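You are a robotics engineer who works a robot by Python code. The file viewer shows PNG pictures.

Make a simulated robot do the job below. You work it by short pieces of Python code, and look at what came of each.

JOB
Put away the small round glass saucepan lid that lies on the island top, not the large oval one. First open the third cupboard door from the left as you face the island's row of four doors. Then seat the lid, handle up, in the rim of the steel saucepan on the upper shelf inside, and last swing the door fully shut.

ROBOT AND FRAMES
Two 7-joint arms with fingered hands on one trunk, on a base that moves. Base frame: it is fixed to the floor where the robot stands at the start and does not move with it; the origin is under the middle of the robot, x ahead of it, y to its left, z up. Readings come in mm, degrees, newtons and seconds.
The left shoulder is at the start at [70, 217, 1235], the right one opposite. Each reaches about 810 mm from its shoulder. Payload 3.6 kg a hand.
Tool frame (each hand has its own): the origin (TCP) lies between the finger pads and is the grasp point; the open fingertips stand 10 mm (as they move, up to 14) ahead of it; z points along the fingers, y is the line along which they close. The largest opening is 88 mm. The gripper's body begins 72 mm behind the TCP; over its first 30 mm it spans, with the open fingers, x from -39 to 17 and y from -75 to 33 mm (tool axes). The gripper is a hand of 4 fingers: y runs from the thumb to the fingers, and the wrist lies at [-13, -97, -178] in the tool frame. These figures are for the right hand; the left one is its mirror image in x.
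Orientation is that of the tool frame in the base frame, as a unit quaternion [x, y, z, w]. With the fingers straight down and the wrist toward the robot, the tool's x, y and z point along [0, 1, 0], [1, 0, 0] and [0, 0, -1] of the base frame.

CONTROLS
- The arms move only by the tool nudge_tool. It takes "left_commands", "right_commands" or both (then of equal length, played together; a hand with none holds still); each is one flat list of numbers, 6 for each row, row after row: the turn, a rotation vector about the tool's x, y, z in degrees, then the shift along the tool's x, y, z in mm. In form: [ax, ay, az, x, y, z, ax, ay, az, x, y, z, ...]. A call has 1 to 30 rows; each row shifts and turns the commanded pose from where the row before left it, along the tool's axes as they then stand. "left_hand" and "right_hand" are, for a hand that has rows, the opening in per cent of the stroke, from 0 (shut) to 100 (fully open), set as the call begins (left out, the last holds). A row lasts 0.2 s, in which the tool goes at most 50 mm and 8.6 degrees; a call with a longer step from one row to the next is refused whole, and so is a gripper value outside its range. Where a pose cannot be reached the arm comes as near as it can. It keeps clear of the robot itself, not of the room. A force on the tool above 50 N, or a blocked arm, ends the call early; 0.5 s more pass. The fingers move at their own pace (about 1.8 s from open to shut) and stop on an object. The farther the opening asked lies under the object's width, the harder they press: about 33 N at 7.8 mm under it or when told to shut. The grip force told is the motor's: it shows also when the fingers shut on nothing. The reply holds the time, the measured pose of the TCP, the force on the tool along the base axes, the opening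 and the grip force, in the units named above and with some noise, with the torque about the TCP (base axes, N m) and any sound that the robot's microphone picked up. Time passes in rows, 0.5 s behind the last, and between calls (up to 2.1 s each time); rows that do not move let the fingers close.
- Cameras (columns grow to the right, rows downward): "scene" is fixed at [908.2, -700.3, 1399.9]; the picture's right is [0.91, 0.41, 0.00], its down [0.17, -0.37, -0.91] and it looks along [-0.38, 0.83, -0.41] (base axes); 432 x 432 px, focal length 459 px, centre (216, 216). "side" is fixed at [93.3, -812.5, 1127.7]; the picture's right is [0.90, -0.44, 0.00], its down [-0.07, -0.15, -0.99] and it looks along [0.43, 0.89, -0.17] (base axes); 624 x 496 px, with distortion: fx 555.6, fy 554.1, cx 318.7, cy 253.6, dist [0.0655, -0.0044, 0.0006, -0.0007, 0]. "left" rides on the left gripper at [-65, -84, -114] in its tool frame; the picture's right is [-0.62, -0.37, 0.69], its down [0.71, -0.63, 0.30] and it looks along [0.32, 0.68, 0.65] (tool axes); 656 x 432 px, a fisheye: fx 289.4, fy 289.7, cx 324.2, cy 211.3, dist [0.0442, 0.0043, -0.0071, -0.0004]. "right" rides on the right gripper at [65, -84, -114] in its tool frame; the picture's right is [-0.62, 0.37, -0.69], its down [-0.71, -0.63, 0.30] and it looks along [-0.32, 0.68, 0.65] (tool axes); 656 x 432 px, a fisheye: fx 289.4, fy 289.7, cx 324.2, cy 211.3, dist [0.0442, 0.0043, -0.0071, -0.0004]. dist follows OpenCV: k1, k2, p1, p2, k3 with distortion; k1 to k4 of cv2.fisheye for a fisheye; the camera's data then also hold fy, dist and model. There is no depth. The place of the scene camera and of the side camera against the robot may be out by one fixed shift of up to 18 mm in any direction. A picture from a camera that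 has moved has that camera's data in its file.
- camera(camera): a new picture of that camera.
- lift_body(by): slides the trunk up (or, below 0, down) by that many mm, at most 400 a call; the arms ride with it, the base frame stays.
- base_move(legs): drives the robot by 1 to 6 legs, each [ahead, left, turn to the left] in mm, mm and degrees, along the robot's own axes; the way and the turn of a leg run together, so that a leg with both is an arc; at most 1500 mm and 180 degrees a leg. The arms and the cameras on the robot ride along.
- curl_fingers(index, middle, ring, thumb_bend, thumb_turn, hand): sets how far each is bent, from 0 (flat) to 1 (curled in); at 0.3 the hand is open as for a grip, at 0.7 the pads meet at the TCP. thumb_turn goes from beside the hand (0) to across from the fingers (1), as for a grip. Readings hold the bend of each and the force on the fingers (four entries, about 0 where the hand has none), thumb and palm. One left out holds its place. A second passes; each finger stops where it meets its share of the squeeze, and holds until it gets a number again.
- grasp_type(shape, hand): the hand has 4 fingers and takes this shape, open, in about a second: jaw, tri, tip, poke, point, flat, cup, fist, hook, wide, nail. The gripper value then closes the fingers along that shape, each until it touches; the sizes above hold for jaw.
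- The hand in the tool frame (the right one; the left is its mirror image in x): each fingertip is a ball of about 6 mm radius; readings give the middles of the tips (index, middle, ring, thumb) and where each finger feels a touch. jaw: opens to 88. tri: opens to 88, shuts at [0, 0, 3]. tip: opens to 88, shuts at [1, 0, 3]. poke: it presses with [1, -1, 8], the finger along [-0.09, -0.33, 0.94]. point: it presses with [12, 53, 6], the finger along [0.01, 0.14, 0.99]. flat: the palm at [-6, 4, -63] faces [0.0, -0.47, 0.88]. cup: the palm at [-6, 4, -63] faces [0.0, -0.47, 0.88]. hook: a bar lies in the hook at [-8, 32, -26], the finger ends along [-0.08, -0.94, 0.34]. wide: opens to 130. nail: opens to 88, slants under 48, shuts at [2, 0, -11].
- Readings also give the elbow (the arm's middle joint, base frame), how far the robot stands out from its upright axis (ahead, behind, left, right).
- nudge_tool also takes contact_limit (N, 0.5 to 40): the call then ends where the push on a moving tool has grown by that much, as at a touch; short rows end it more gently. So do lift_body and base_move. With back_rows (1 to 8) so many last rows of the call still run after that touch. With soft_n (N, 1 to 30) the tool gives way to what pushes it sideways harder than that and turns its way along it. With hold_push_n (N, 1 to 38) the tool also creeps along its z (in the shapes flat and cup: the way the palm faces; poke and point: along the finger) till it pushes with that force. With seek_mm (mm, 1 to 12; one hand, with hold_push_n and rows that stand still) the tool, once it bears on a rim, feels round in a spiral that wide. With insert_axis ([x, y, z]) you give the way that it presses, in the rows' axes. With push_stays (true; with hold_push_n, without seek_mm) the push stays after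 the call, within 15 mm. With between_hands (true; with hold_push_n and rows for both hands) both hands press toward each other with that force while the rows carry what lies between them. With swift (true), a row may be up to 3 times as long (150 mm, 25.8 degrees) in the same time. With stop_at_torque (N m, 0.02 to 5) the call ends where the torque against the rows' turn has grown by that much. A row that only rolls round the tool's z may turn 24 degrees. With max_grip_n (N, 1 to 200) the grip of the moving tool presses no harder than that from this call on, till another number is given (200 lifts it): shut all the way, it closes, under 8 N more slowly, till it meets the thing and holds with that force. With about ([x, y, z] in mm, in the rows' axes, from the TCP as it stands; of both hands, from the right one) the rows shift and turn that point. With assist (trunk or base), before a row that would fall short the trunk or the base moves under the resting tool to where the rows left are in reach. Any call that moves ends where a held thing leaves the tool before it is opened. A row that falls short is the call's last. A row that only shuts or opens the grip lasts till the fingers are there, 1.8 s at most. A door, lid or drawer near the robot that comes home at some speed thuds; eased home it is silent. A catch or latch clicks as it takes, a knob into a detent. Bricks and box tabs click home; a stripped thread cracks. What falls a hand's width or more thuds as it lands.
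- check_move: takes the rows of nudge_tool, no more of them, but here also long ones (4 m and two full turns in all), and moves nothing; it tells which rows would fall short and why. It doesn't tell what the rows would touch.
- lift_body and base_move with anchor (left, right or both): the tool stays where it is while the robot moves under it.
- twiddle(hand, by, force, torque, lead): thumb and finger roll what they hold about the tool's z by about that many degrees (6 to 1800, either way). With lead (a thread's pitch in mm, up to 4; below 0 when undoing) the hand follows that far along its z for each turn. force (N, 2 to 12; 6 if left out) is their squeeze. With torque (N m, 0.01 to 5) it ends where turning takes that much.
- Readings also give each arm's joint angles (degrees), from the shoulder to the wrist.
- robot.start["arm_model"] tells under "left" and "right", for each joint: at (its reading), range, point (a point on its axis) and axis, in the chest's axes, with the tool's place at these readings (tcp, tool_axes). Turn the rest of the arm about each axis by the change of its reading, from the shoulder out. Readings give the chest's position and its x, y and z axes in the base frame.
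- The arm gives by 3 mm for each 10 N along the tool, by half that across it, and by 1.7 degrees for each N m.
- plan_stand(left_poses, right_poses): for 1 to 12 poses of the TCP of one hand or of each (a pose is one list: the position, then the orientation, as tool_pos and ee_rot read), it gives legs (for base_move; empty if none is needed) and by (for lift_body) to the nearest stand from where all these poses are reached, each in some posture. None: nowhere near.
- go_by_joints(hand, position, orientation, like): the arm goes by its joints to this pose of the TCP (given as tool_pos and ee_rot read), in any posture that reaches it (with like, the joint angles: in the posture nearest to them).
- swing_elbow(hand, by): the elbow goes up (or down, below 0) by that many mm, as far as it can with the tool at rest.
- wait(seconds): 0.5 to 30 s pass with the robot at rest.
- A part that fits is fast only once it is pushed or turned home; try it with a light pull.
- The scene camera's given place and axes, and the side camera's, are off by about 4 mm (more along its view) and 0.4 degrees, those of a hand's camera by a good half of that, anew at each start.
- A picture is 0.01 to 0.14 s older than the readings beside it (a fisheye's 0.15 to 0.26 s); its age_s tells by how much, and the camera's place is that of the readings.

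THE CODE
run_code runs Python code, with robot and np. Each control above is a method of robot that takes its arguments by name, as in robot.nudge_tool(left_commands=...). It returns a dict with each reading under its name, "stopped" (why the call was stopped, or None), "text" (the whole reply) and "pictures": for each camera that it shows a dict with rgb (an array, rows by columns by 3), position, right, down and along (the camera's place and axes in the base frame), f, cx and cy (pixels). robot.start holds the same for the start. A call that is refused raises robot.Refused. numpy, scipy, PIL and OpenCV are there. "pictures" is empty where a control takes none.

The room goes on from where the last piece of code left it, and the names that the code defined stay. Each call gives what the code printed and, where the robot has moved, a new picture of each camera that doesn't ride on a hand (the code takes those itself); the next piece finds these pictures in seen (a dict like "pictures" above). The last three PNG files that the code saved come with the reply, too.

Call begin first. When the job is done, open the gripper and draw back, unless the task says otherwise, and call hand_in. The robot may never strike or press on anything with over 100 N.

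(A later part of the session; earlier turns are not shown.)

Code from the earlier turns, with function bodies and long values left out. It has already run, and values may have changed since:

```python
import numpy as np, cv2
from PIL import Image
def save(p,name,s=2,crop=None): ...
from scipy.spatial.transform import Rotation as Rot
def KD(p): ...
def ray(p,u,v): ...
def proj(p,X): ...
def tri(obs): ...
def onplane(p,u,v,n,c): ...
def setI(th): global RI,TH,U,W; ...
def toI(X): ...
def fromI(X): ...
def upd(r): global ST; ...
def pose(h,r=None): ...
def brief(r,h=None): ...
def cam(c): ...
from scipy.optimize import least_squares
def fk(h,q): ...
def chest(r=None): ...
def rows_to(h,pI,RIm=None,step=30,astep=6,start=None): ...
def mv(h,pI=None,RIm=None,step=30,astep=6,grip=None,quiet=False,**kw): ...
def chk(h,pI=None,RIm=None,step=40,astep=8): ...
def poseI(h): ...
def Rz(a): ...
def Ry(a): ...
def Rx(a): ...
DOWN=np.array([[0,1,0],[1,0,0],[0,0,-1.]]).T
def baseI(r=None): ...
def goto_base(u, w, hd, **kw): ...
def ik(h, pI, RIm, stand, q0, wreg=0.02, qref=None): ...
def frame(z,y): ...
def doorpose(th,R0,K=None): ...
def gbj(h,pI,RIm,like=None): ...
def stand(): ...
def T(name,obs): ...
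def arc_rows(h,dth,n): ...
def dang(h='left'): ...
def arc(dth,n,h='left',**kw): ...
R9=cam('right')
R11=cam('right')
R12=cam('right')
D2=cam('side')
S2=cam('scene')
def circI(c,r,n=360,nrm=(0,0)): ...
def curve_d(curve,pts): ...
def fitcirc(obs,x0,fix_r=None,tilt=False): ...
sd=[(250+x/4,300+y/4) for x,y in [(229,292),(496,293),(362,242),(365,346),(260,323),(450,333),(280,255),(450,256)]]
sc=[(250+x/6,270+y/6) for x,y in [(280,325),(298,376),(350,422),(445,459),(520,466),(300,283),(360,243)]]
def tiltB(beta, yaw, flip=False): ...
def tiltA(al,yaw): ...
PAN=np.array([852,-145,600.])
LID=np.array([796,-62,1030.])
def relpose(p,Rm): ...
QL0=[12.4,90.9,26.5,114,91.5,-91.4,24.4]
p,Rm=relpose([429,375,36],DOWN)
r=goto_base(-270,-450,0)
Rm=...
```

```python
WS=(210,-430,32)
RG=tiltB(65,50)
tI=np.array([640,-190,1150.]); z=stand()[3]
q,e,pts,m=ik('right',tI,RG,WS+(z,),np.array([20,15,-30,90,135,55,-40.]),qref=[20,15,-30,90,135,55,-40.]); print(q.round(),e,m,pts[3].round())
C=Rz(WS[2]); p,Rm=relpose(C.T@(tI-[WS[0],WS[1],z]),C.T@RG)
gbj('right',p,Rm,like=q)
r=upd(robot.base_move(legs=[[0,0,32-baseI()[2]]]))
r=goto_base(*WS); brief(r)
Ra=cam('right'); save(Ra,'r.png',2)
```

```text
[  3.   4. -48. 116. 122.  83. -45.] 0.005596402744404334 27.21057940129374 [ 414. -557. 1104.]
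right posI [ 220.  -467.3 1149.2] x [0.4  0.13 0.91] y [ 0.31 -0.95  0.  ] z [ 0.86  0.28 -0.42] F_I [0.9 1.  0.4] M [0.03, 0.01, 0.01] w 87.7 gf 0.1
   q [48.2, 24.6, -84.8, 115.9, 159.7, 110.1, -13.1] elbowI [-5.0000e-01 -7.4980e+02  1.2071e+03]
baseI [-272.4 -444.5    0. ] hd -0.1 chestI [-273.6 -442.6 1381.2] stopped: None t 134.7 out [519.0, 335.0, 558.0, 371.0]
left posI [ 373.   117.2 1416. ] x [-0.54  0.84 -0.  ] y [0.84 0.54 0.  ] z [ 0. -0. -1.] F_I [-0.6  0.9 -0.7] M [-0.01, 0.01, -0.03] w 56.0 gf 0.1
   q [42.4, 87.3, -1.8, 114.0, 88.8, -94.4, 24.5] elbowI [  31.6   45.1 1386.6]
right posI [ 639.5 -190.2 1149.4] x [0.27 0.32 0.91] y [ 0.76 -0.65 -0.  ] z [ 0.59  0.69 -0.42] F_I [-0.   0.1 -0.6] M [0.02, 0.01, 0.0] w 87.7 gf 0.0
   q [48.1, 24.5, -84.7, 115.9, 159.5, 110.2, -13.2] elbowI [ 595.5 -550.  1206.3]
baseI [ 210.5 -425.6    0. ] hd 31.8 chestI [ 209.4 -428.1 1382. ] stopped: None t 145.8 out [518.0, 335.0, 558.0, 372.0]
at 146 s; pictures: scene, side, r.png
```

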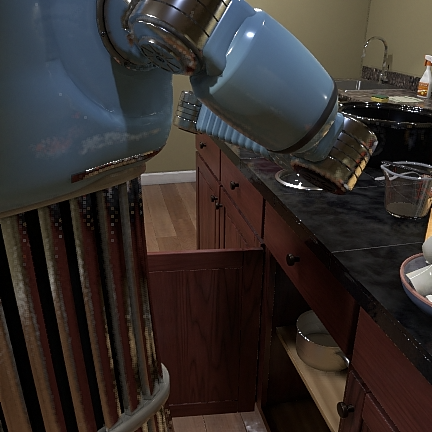

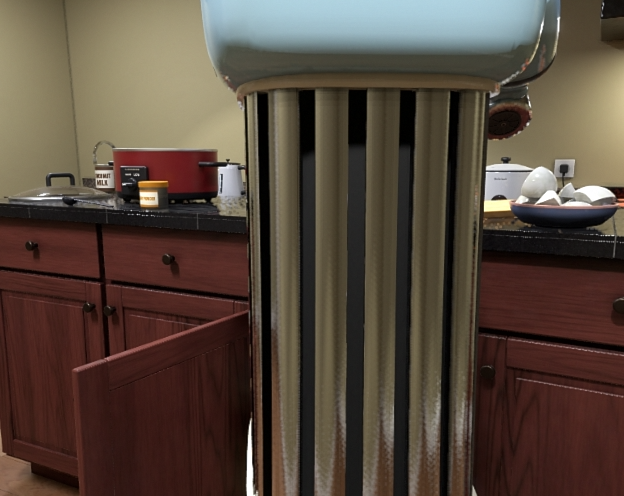

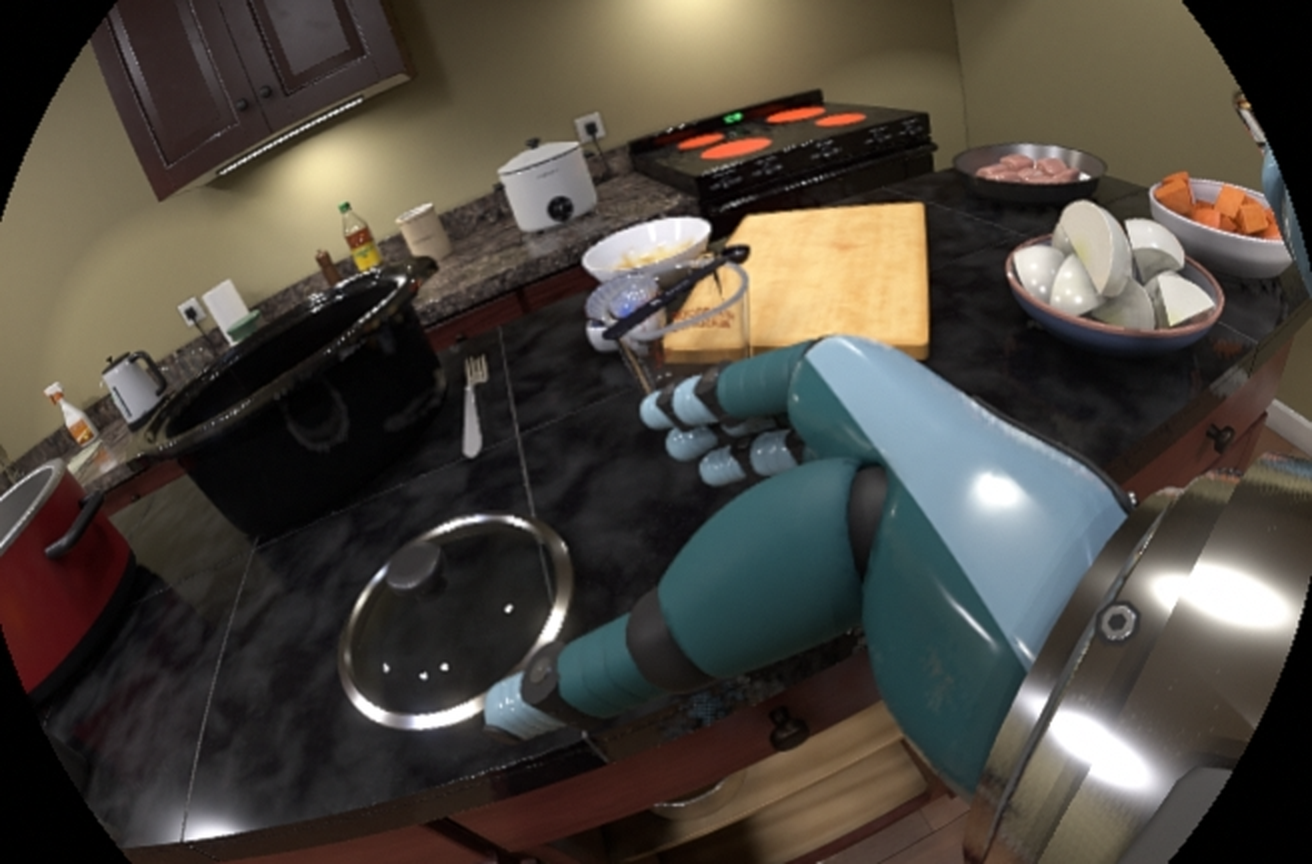

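```python
r=upd(robot.swing_elbow(hand='right',by=-80)); brief(r,'right')
mv('right',[720,-150,1090],tiltB(70,50)); Rb=cam('right'); save(Rb,'rb.png',2)
mv('right',[620,-170,1010],tiltB(85,50)); Rc=cam('right'); save(Rc,'rc.png',2)
u,v=proj(Rc,fromI([796,-60,1020]))[0].astype(int); print(u,v); save(Rc,'rcz.png',6,(u-100,v-70,u+100,v+70))
```

```text
right posI [ 638.8 -190.5 1151.2] x [0.27 0.32 0.91] y [ 0.76 -0.65 -0.  ] z [ 0.59  0.69 -0.42] F_I [-0.4 -0.3 -0.2] M [0.01, 0.0, 0.01] w 87.7 gf 0.1
   q [20.2, 16.3, -61.1, 116.0, 135.5, 97.2, -34.0] elbowI [ 505.9 -565.  1130.6]
baseI [ 210.7 -425.6    0. ] hd 31.8 chestI [ 209.  -428.6 1380.5] stopped: None t 147.3 out [518.0, 335.0, 558.0, 372.0]
right posI [ 720.5 -151.1 1088.7] x [0.22 0.26 0.94] y [ 0.77 -0.64 -0.  ] z [ 0.6   0.72 -0.34] F_I [ 0.5  0.3 -0.2] M [0.0, -0.01, 0.02] w 87.7 gf 0.1
   q [25.1, 13.9, -58.5, 92.6, 135.4, 79.5, -20.0] elbowI [ 516.9 -540.2 1140. ]
baseI [ 210.7 -425.6    0. ] hd 31.8 chestI [ 208.8 -427.6 1381.1] stopped: None t 148.7 out [607.0, 335.0, 557.0, 372.0]
right posI [ 619.9 -169.2 1009.9] x [0.06 0.07 1.  ] y [ 0.77 -0.64  0.  ] z [ 0.64  0.76 -0.09] F_I [ 0.3  0.1 -0.3] M [0.01, 0.02, 0.01] w 87.7 gf 0.0
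   q [15.2, 9.8, -70.9, 80.2, 110.9, 84.1, 9.8] elbowI [ 460.9 -549.  1117.3]
baseI [ 210.7 -425.6    0. ] hd 31.8 chestI [ 209.  -427.3 1380.8] stopped: None t 150.3 out [512.0, 335.0, 557.0, 372.0]
205 235
at 150 s; pictures: scene, side, rb.png, rc.png, rcz.png
```

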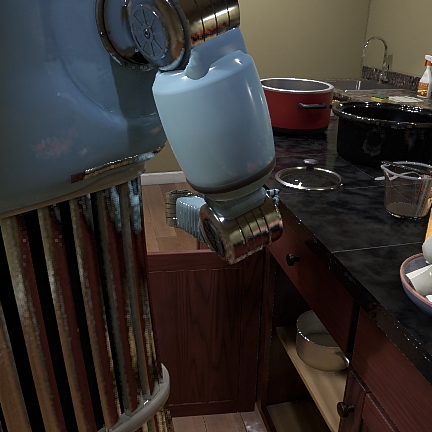

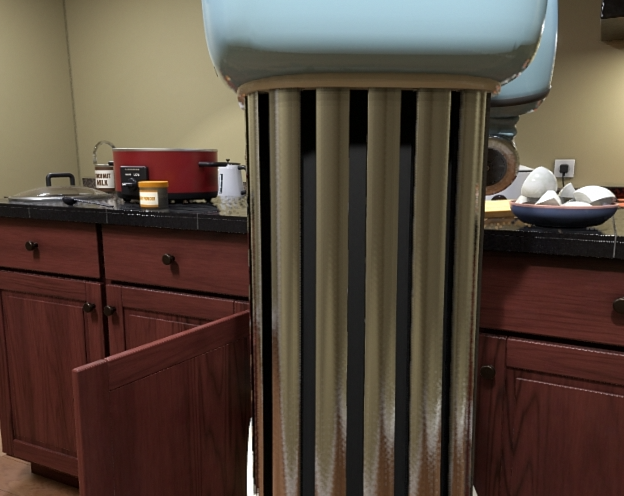

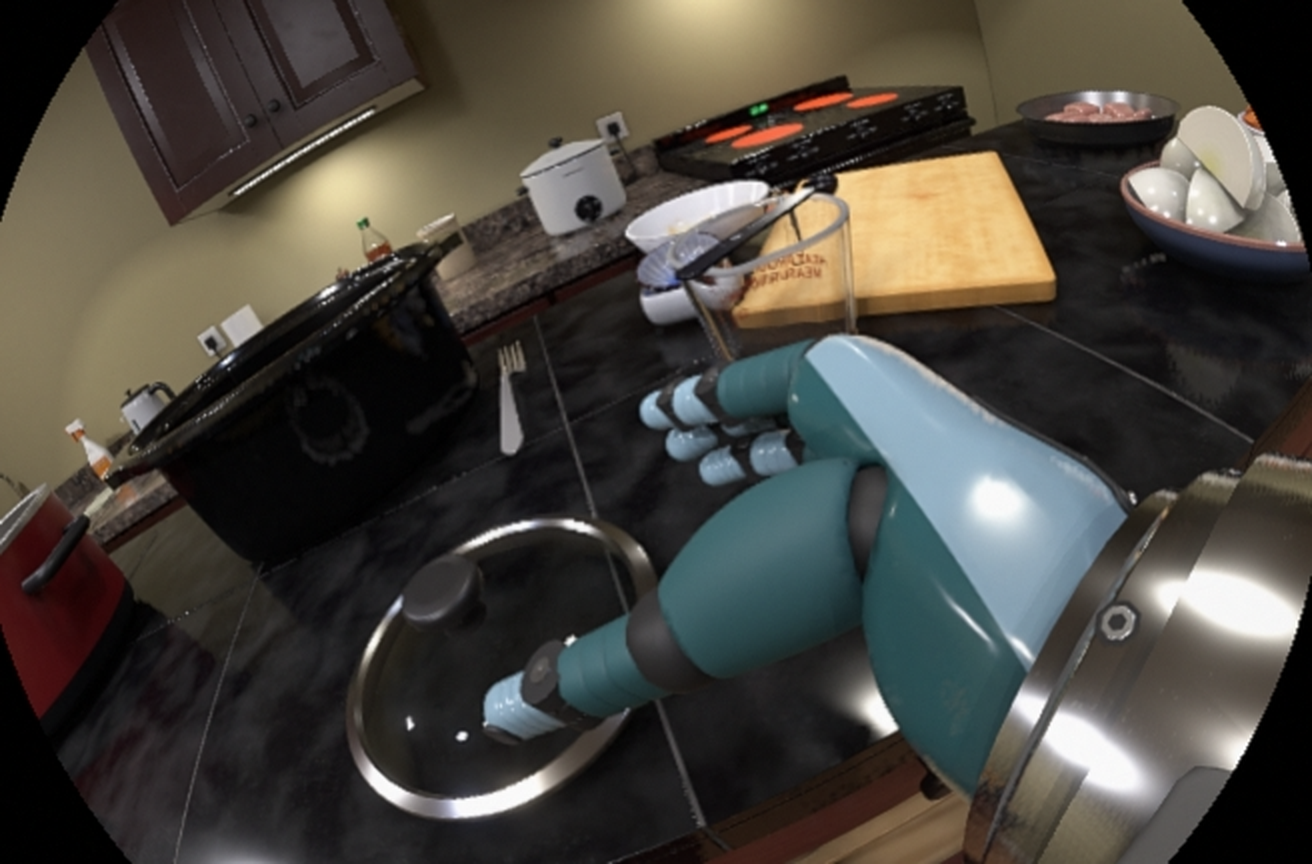

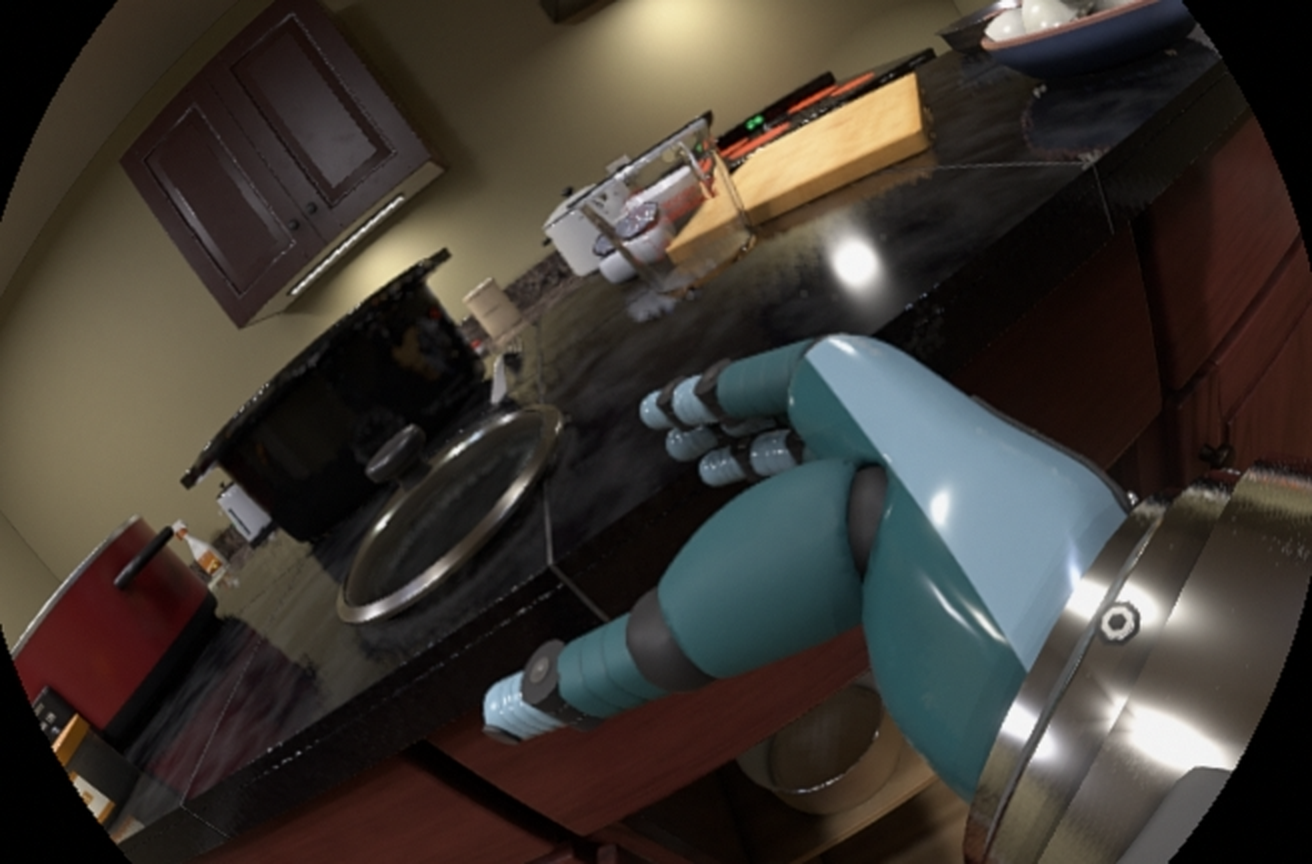

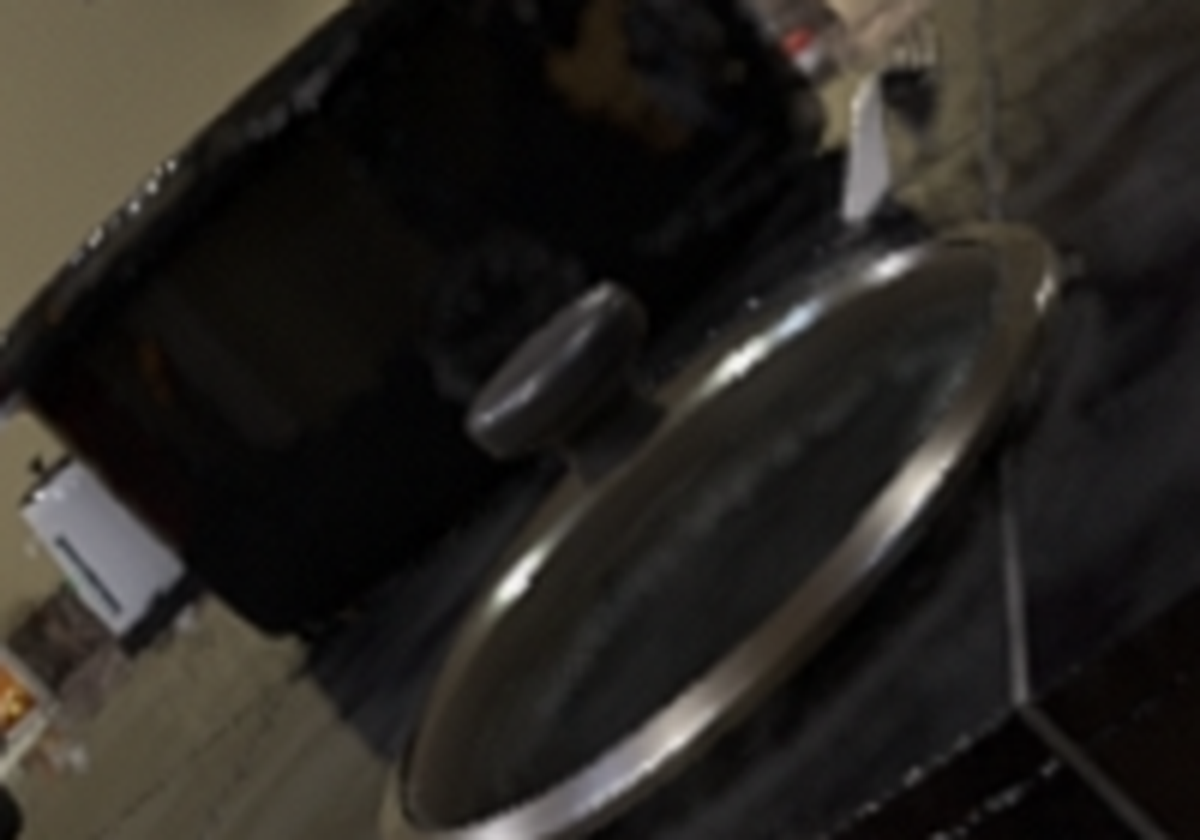

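```python
def virt(p,cI,half=110,size=900,gamma=0.7,up=(0,0,1),asp=1.0):
    c=fromI(cI); a=c-p['position']; d=np.linalg.norm(a); a/=d
    r=np.cross(a,fromI(up)); r/=np.linalg.norm(r); dn=np.cross(a,r); f=size/2*d/half; H=int(size*asp)
    uu,vv=np.meshgrid(np.arange(size),np.arange(H))
    X=p['position']+a*100+np.outer((uu.ravel()-size/2)/f*100,r)+np.outer((vv.ravel()-H/2)/f*100,dn)
    m=proj(p,X).reshape(H,size,2).astype(np.float32)
    im=cv2.remap(p['rgb'],m[...,0],m[...,1],cv2.INTER_CUBIC)
    im=(255*(im/255.)**gamma).astype(np.uint8)
    return dict(rgb=im,position=np.array(p['position']),right=r,down=dn,along=a,f=f,cx=size/2,cy=H/2)
def draw(p,curves,col=(0,255,0),dots=True):
    im=p['rgb'].copy()
    for cu in curves:
        for x,y in proj(p,fromI(cu)):
            if abs(x)<1e4 and abs(y)<1e4: cv2.circle(im,(int(round(x)),int(round(y))),1,col,-1)
    return im
h=lambda L:[(x/2,y/2) for x,y in L]
oa=h([(339,655),(350,700),(375,722),(415,729),(460,721),(562,630),(574,585),(562,540),(530,517),(490,513),(445,522),(362,592)])
ob=h([(346,715),(355,770),(390,806),(445,820),(510,811),(570,780),(620,730),(656,570),(625,532),(570,517),(510,522),(460,545),(372,635)])
oc=h([(336,607),(350,623),(390,617),(440,586),(490,541),(535,487),(562,430),(550,405),(510,412),(460,437),(365,525)])
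x=fitcirc([(Ra,oa),(Rb,ob),(Rc,oc)],[796,-60,995,85]); LR=x
T('knob top',[(Ra,411/2,564/2),(Rb,438/2,588/2),(Rc,391/2,449/2)])
for n,p in dict(a=Ra,b=Rb,c=Rc).items():
    v=virt(p,[x[0],x[1],1010],asp=0.75); Image.fromarray(draw(v,[circI(x[:3],x[3],90)])).save(f'v{n}.png')
T('tile corner',[(Ra,590/2,733/2),(Rb,702/2,826/2),(Rc,551/2,566/2)])
T('tile x',[(Ra,258/2,541/2),(Rb,262/2,567/2)])
```

```text
circle [800.4 -58.2 989.5  90.7] rms px 1.75
knob top [ 799.5  -58.5 1036.5] [0.7, 0.8, 0.2]
tile corner [ 680.  -127.7  980.5] [3.4, 2.0, 1.3]
tile x [985.8 160.3 988.8] [0.1, 0.1]
at 150 s; pictures: va.png, vb.png, vc.png
```

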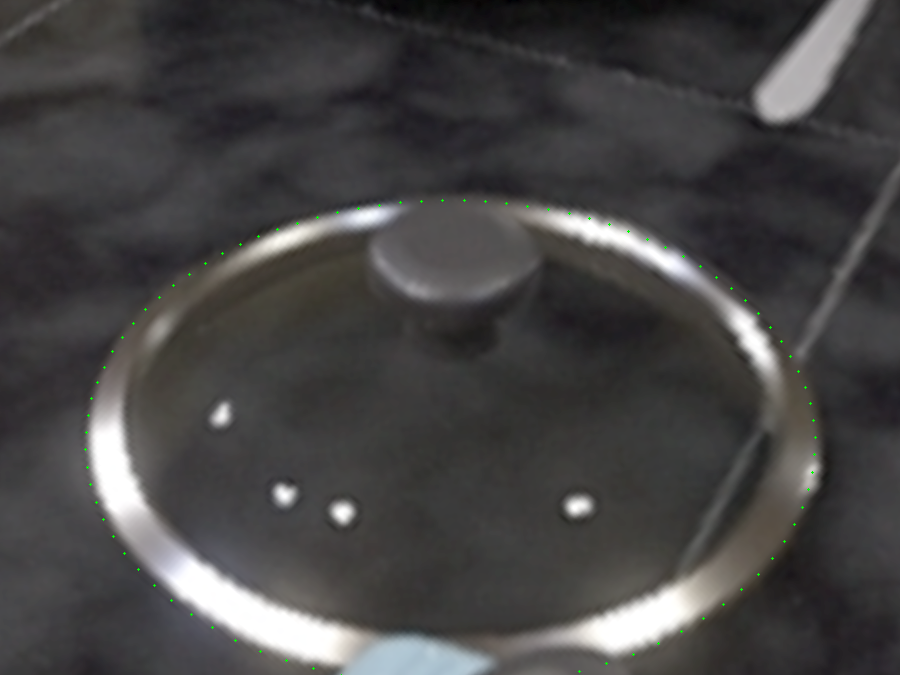

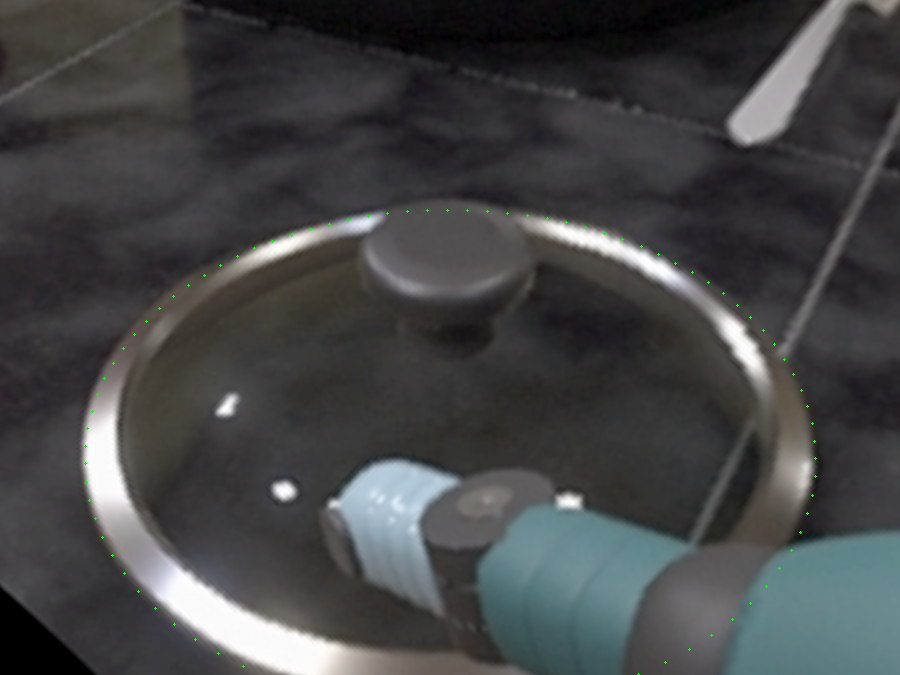

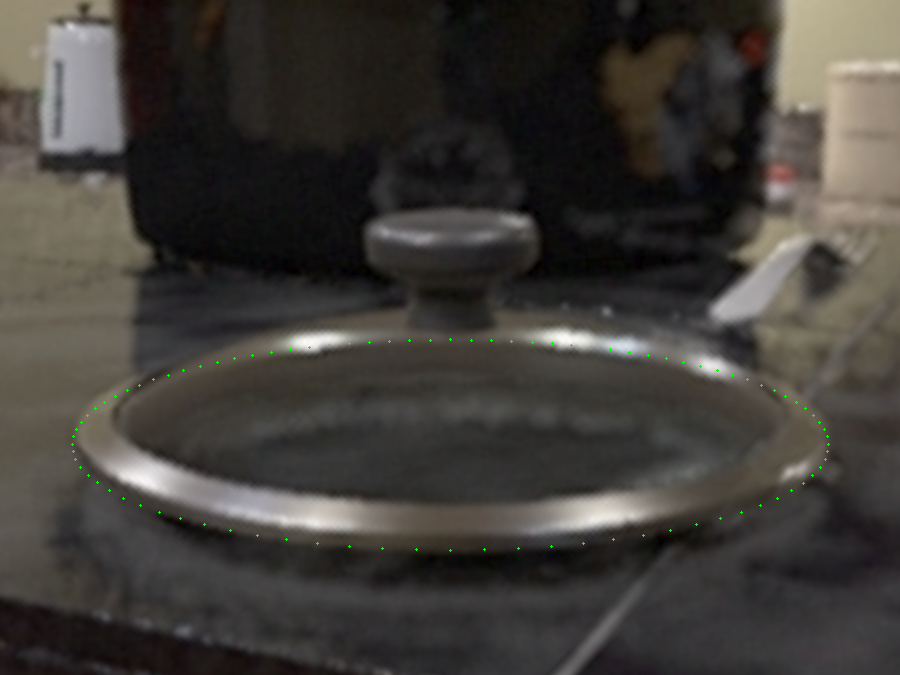

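```python
LID=np.array([800,-58.5,1030.])
for name,Rm in [('F65 y0',tiltB(65,0,True)),('F65 y-10',tiltB(65,-10,True)),('F65 y10',tiltB(65,10,True))]:
  for st in [WS]:
   for zz in (800,900):
    q=np.array([30,30,-30,70,-60,0,-30.])
    for tgt,z in [(PAN,zz),(PAN+[-150,-30,25],zz),(PAN+[-250,0,25],zz),(LID,zz+400)]:
        q,e,pts,m=ik('right',tgt,Rm,st+(z,),q,qref=np.r_[q[0],35,q[2:]]); print(name,st,z,q.round(0),round(e,1),round(m),'elbow',pts[3].round(),'wrist',pts[5].round(),'cam',(tgt+Rm@[65,-84,-114]).round())
```

```text
F65 y0 (210, -430, 32) 800 [ 37.  14. -35.  89.  -4. -49. -39.] 0.0 37 elbow [ 565. -524.  595.] wrist [ 696. -242.  687.] cam [ 721. -229.  589.]
F65 y0 (210, -430, 32) 800 [ 27.  19. -46. 119. -15. -71. -28.] 0.0 25 elbow [ 541. -563.  570.] wrist [ 546. -272.  712.] cam [ 571. -259.  614.]
F65 y0 (210, -430, 32) 800 [ 28.  10. -60. 120. -27. -83. -22.] 0.0 24 elbow [ 519. -520.  563.] wrist [ 446. -242.  712.] cam [ 471. -229.  614.]
F65 y0 (210, -430, 32) 1200 [ 52.   7. -52.  79.  -7. -56. -22.] 0.0 30 elbow [ 585. -465. 1042.] wrist [ 644. -155. 1117.] cam [ 669. -142. 1019.]
F65 y0 (210, -430, 32) 900 [ 31.  12. -37.  78. -15. -35. -30.] 0.0 35 elbow [ 542. -527.  676.] wrist [ 696. -242.  687.] cam [ 721. -229.  589.]
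F65 y0 (210, -430, 32) 900 [ 16.  19. -47. 110. -27. -56. -21.] 0.0 34 elbow [ 501. -586.  647.] wrist [ 546. -272.  712.] cam [ 571. -259.  614.]
F65 y0 (210, -430, 32) 900 [ 15.  11. -59. 111. -39. -67. -15.] 0.0 33 elbow [ 471. -556.  636.] wrist [ 446. -242.  712.] cam [ 471. -229.  614.]
F65 y0 (210, -430, 32) 1300 [ 43.   4. -52.  69. -19. -45. -15.] 0.0 27 elbow [ 557. -468. 1110.] wrist [ 644. -155. 1117.] cam [ 669. -142. 1019.]
F65 y-10 (210, -430, 32) 800 [ 34.   2. -28.  85. -21. -54. -36.] 0.0 25 elbow [ 531. -481.  583.] wrist [ 682. -213.  687.] cam [ 709. -205.  589.]
F65 y-10 (210, -430, 32) 800 [ 25.  10. -45. 115. -27. -77. -27.] 0.0 29 elbow [ 512. -528.  557.] wrist [ 532. -243.  712.] cam [ 559. -235.  614.]
F65 y-10 (210, -430, 32) 800 [ 27.   3. -60. 114. -36. -90. -19.] 0.0 25 elbow [ 497. -492.  560.] wrist [ 432. -213.  712.] cam [ 459. -205.  614.]
F65 y-10 (210, -430, 32) 1200 [ 52.   0. -51.  72. -17. -63. -16.] 0.0 23 elbow [ 569. -437. 1045.] wrist [ 630. -127. 1117.] cam [ 657. -119. 1019.]
F65 y-10 (210, -430, 32) 900 [ 28.   0. -28.  74. -32. -40. -26.] 0.0 23 elbow [ 508. -486.  667.] wrist [ 682. -213.  687.] cam [ 709. -205.  589.]
F65 y-10 (210, -430, 32) 900 [ 14.   9. -45. 106. -38. -63. -19.] 0.0 32 elbow [ 471. -553.  636.] wrist [ 532. -243.  712.] cam [ 559. -235.  614.]
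F65 y-10 (210, -430, 32) 900 [ 14.   4. -59. 105. -47. -75. -11.] 0.0 27 elbow [ 451. -527.  634.] wrist [ 432. -213.  712.] cam [ 459. -205.  614.]
F65 y-10 (210, -430, 32) 1300 [ 44.  -3. -51.  62. -29. -52.  -7.] 0.0 20 elbow [ 541. -439. 1116.] wrist [ 630. -127. 1117.] cam [ 657. -119. 1019.]
F65 y10 (210, -430, 32) 800 [ 42.  25. -44.  90.  13. -41. -40.] 0.0 48 elbow [ 598. -563.  622.] wrist [ 715. -267.  687.] cam [ 738. -250.  589.]
F65 y10 (210, -430, 32) 800 [ 31.  29. -48. 122.  -2. -63. -28.] 0.0 22 elbow [ 570. -599.  593.] wrist [ 565. -298.  712.] cam [ 588. -280.  614.]
F65 y10 (210, -430, 32) 800 [ 30.  18. -60. 125. -16. -75. -24.] 0.0 19 elbow [ 543. -550.  572.] wrist [ 465. -268.  712.] cam [ 488. -250.  614.]
F65 y10 (210, -430, 32) 1200 [ 52.  13. -53.  82.   5. -48. -30.] 0.0 36 elbow [ 600. -491. 1046.] wrist [ 663. -181. 1117.] cam [ 686. -164. 1019.]
F65 y10 (210, -430, 32) 900 [ 38.  24. -49.  79.   0. -28. -29.] 0.0 47 elbow [ 582. -562.  704.] wrist [ 715. -267.  687.] cam [ 738. -250.  589.]
F65 y10 (210, -430, 32) 900 [ 22.  30. -51. 113. -15. -49. -20.] 0.0 31 elbow [ 540. -618.  672.] wrist [ 565. -298.  712.] cam [ 588. -280.  614.]
F65 y10 (210, -430, 32) 900 [ 18.  19. -61. 116. -29. -60. -17.] 0.0 28 elbow [ 502. -583.  648.] wrist [ 465. -268.  712.] cam [ 488. -250.  614.]
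F65 y10 (210, -430, 32) 1300 [ 46.  12. -56.  73.  -7. -36. -21.] 0.0 35 elbow [ 578. -494. 1118.] wrist [ 663. -181. 1117.] cam [ 686. -164. 1019.]
at 150 s; pictures: none, as the robot has not moved
```

```python
mv('right',[590,-200,1130],tiltB(70,50),quiet=True)
WS=(160,-425,32)
r=goto_base(*WS)
RG=tiltB(65,-12,True)
tI=np.array([560,-160,1150.])
q,e,pts,m=ik('right',tI,RG,stand(),np.array([15,10,-55,105,-45,-70,-15.]),qref=[15,15,-55,105,-45,-70,-15.]); print(q.round(),e,m,pts[3].round())
gbj('right',tI,RG,like=q)
Rd=cam('right'); save(Rd,'r.png',2)
```

```text
[ 15.   4. -57. 112. -45. -80. -17.] 0.0022126179080227243 26.76461328773582 [ 406. -523. 1117.]
right posI [ 559.6 -160.6 1150.2] x [-0.41  0.09 -0.91] y [ 0.21  0.98 -0.  ] z [ 0.89 -0.19 -0.42] F_I [ 0.5  0.5 -0.5] M [-0.04, 0.02, -0.01] w 87.7 gf 0.2
   q [23.9, 8.9, -63.3, 112.6, -39.1, -86.4, -11.0] elbowI [ 449.9 -517.9 1130.3]
baseI [ 161.8 -421.3    0. ] hd 31.8 chestI [ 159.9 -425.3 1380.4] stopped: None t 158.1 out [531.0, 324.0, 558.0, 373.0]
at 158 s; pictures: scene, side, r.png
```

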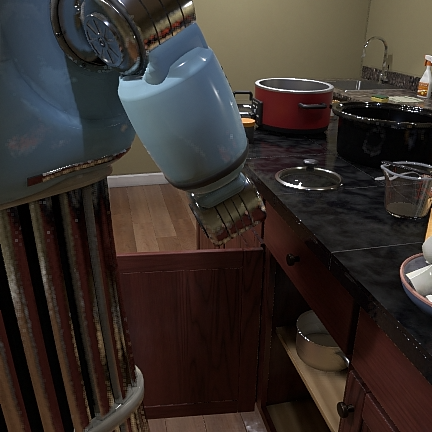

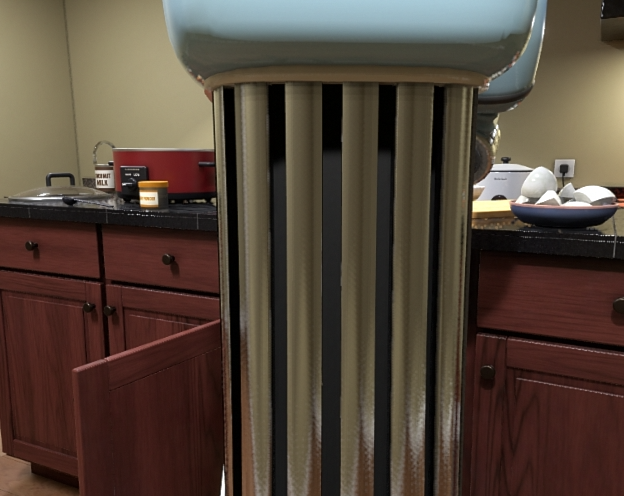

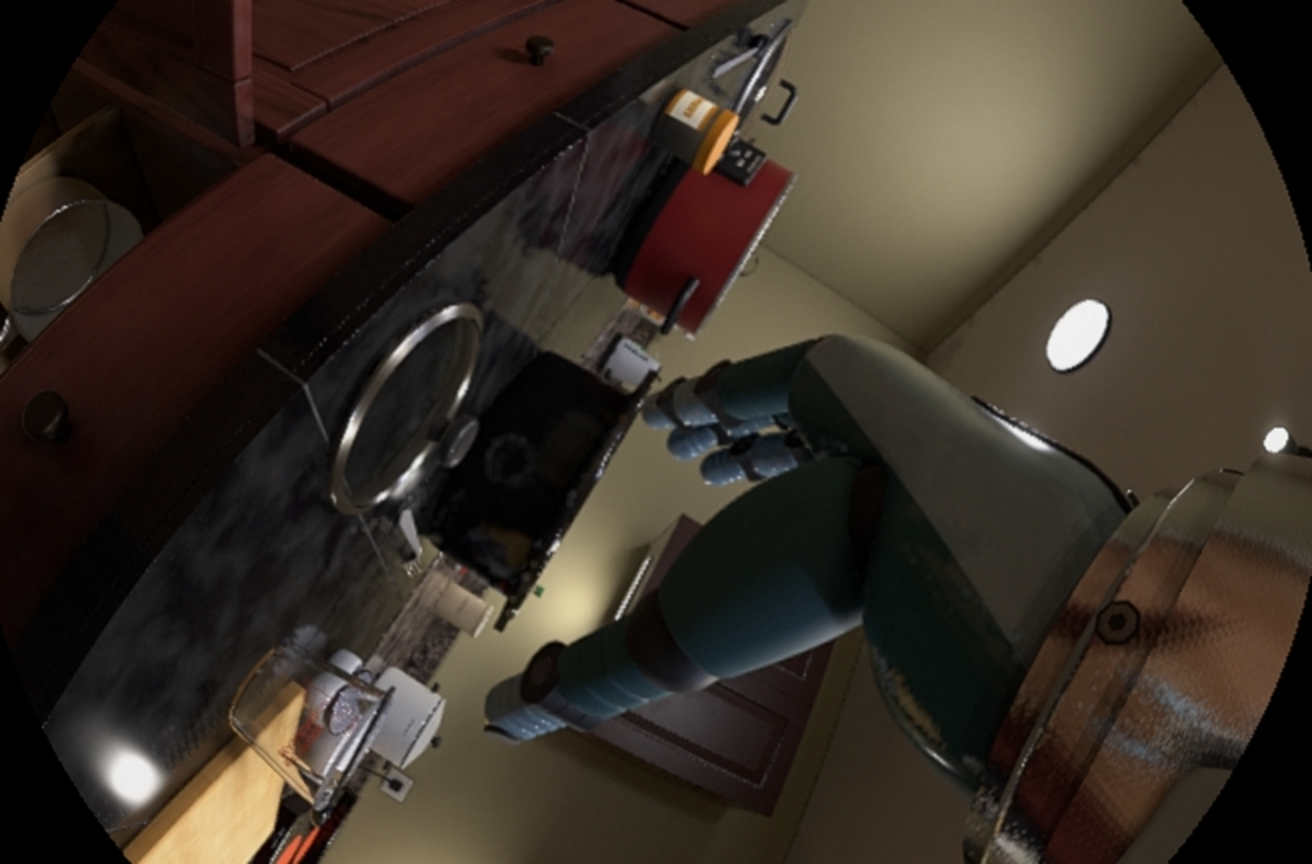

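```python
RG=tiltB(70,-15,True)
mv('right',[550,-160,1150],RG,quiet=True)
r=upd(robot.lift_body(by=-240,contact_limit=15) if False else robot.lift_body(by=-240)); 
r=upd(robot.lift_body(by=-235)); brief(r)
Pa=cam('right'); save(Pa,'r.png',2)
La=cam('left'); save(La,'l.png',1.5)
```

```text
left posI [324.  120.9 942.8] x [-0.54  0.84 -0.  ] y [0.84 0.54 0.  ] z [ 0. -0. -1.] F_I [0.2 1.1 0.6] M [0.0, 0.0, -0.01] w 56.0 gf 0.1
   q [39.4, 87.3, 1.4, 114.0, 88.9, -94.6, 24.4] elbowI [-15.9  44.6 913.6]
right posI [ 550.3 -158.2  674.3] x [-0.33  0.09 -0.94] y [ 0.25  0.97 -0.  ] z [ 0.91 -0.24 -0.34] F_I [0.3 0.2 0.7] M [0.0, -0.02, 0.0] w 87.7 gf 0.0
   q [25.1, 7.2, -67.4, 109.2, -45.0, -89.6, -9.2] elbowI [ 448.3 -512.3  658.5]
baseI [ 161.8 -421.3    0. ] hd 31.8 chestI [ 161.3 -426.1  905.9] stopped: None t 165.7 out [523.0, 324.0, 558.0, 373.0]
at 166 s; pictures: scene, side, r.png, l.png
```

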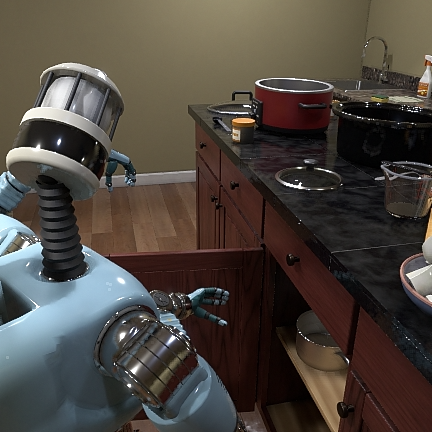

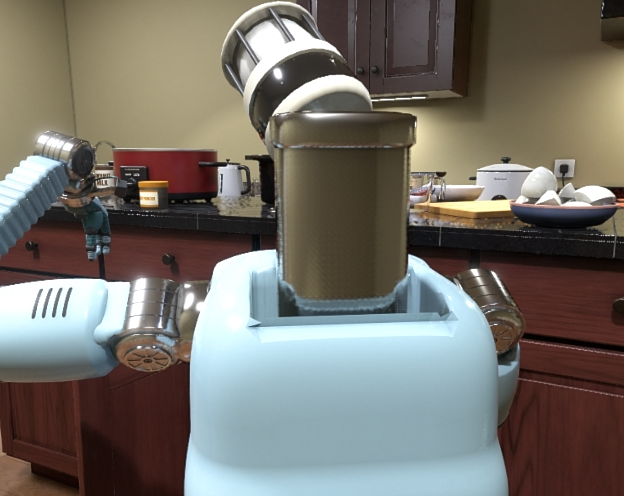

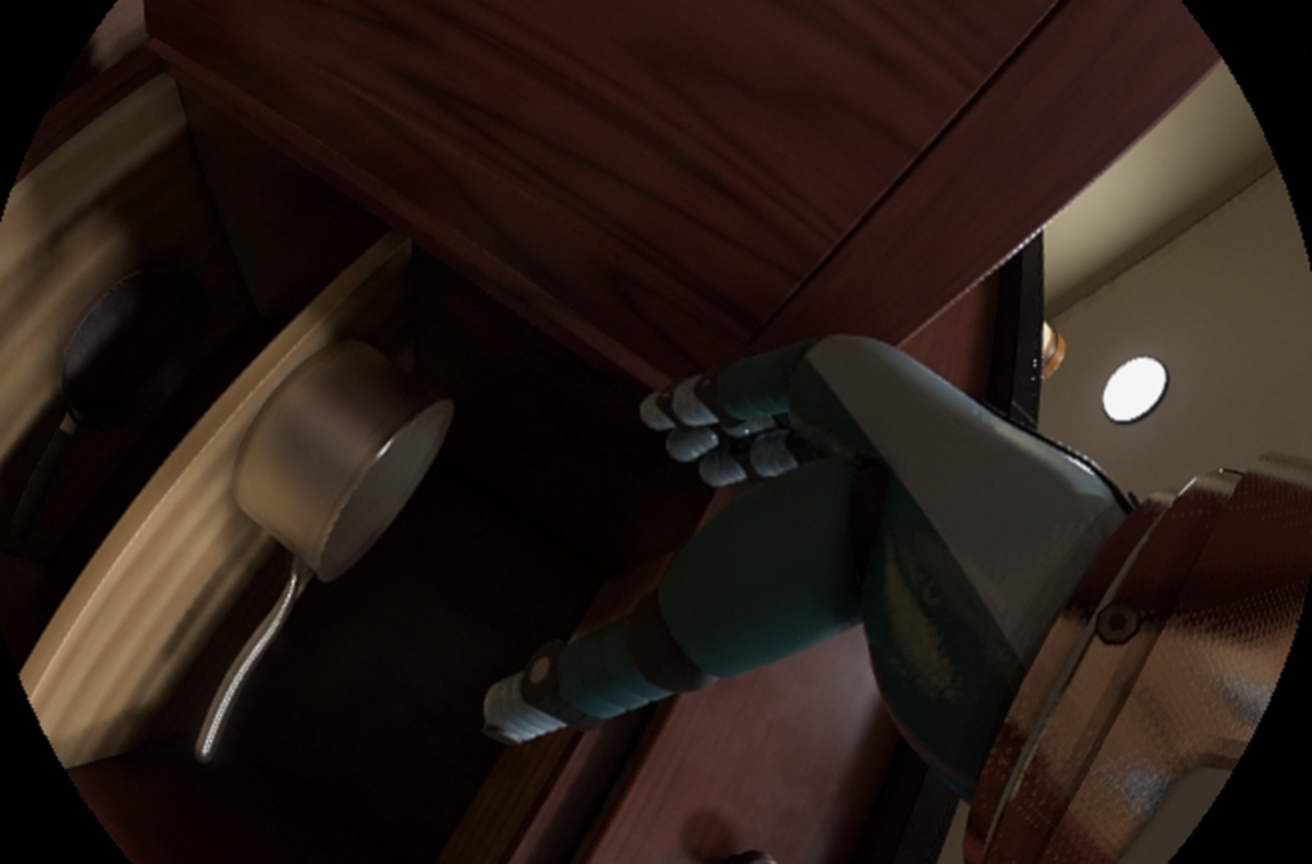

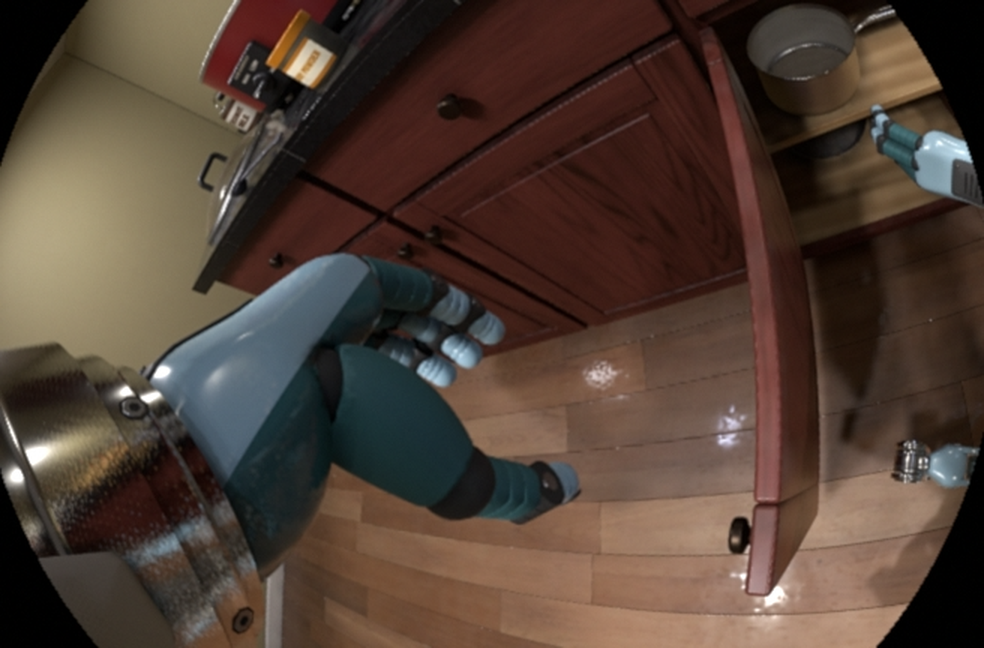

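```python
mv('left',[420,0,880],Rz(-10)@DOWN)
Lb=cam('left'); save(Lb,'l.png',1.5)
mv('right',[700,-150,665],RG,step=20); Pb=cam('right'); save(Pb,'rb.png',2)
mv('right',[770,-150,630],RG,step=12,contact_limit=5); Pc=cam('right'); save(Pc,'rc.png',2)
Lc=cam('left')
```

```text
left posI [419.7  -0.9 878.2] x [ 0.18  0.98 -0.  ] y [ 0.98 -0.18 -0.  ] z [-0. -0. -1.] F_I [0.4 0.3 0.3] M [0.02, 0.05, 0.01] w 56.0 gf 0.1
   q [52.5, 62.2, -17.8, 119.5, 89.9, -94.2, 4.4] elbowI [ 82.5  64.3 847.6]
baseI [ 161.8 -421.3    0. ] hd 31.9 chestI [ 161.1 -426.3  905.8] stopped: None t 167.8 out [523.0, 324.0, 536.0, 373.0]
right posI [ 700.6 -150.5  665.7] x [-0.33  0.09 -0.94] y [0.26 0.97 0.01] z [ 0.91 -0.24 -0.34] F_I [0.  0.  0.4] M [0.05, -0.04, 0.01] w 87.7 gf 0.1
   q [32.7, 13.1, -54.5, 95.9, -32.9, -70.8, -8.8] elbowI [ 491.9 -522.9  685.7]
baseI [ 161.8 -421.3    0. ] hd 31.8 chestI [ 161.4 -426.2  905.8] stopped: None t 169.8 out [655.0, 324.0, 536.0, 373.0]
right posI [ 769.2 -151.3  630.4] x [-0.33  0.09 -0.94] y [ 0.26  0.97 -0.  ] z [ 0.91 -0.25 -0.34] F_I [ 0.5 -0.2  0. ] M [-0.03, -0.02, 0.02] w 87.7 gf 0.1
   q [36.1, 13.5, -52.0, 82.0, -31.5, -58.7, -5.1] elbowI [ 505.8 -516.9  697.5]
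baseI [ 161.8 -421.3    0. ] hd 31.8 chestI [ 161.3 -426.3  905.8] stopped: None t 173.3 out [713.0, 324.0, 536.0, 373.0]
at 173 s; pictures: scene, side, l.png, rb.png, rc.png
```

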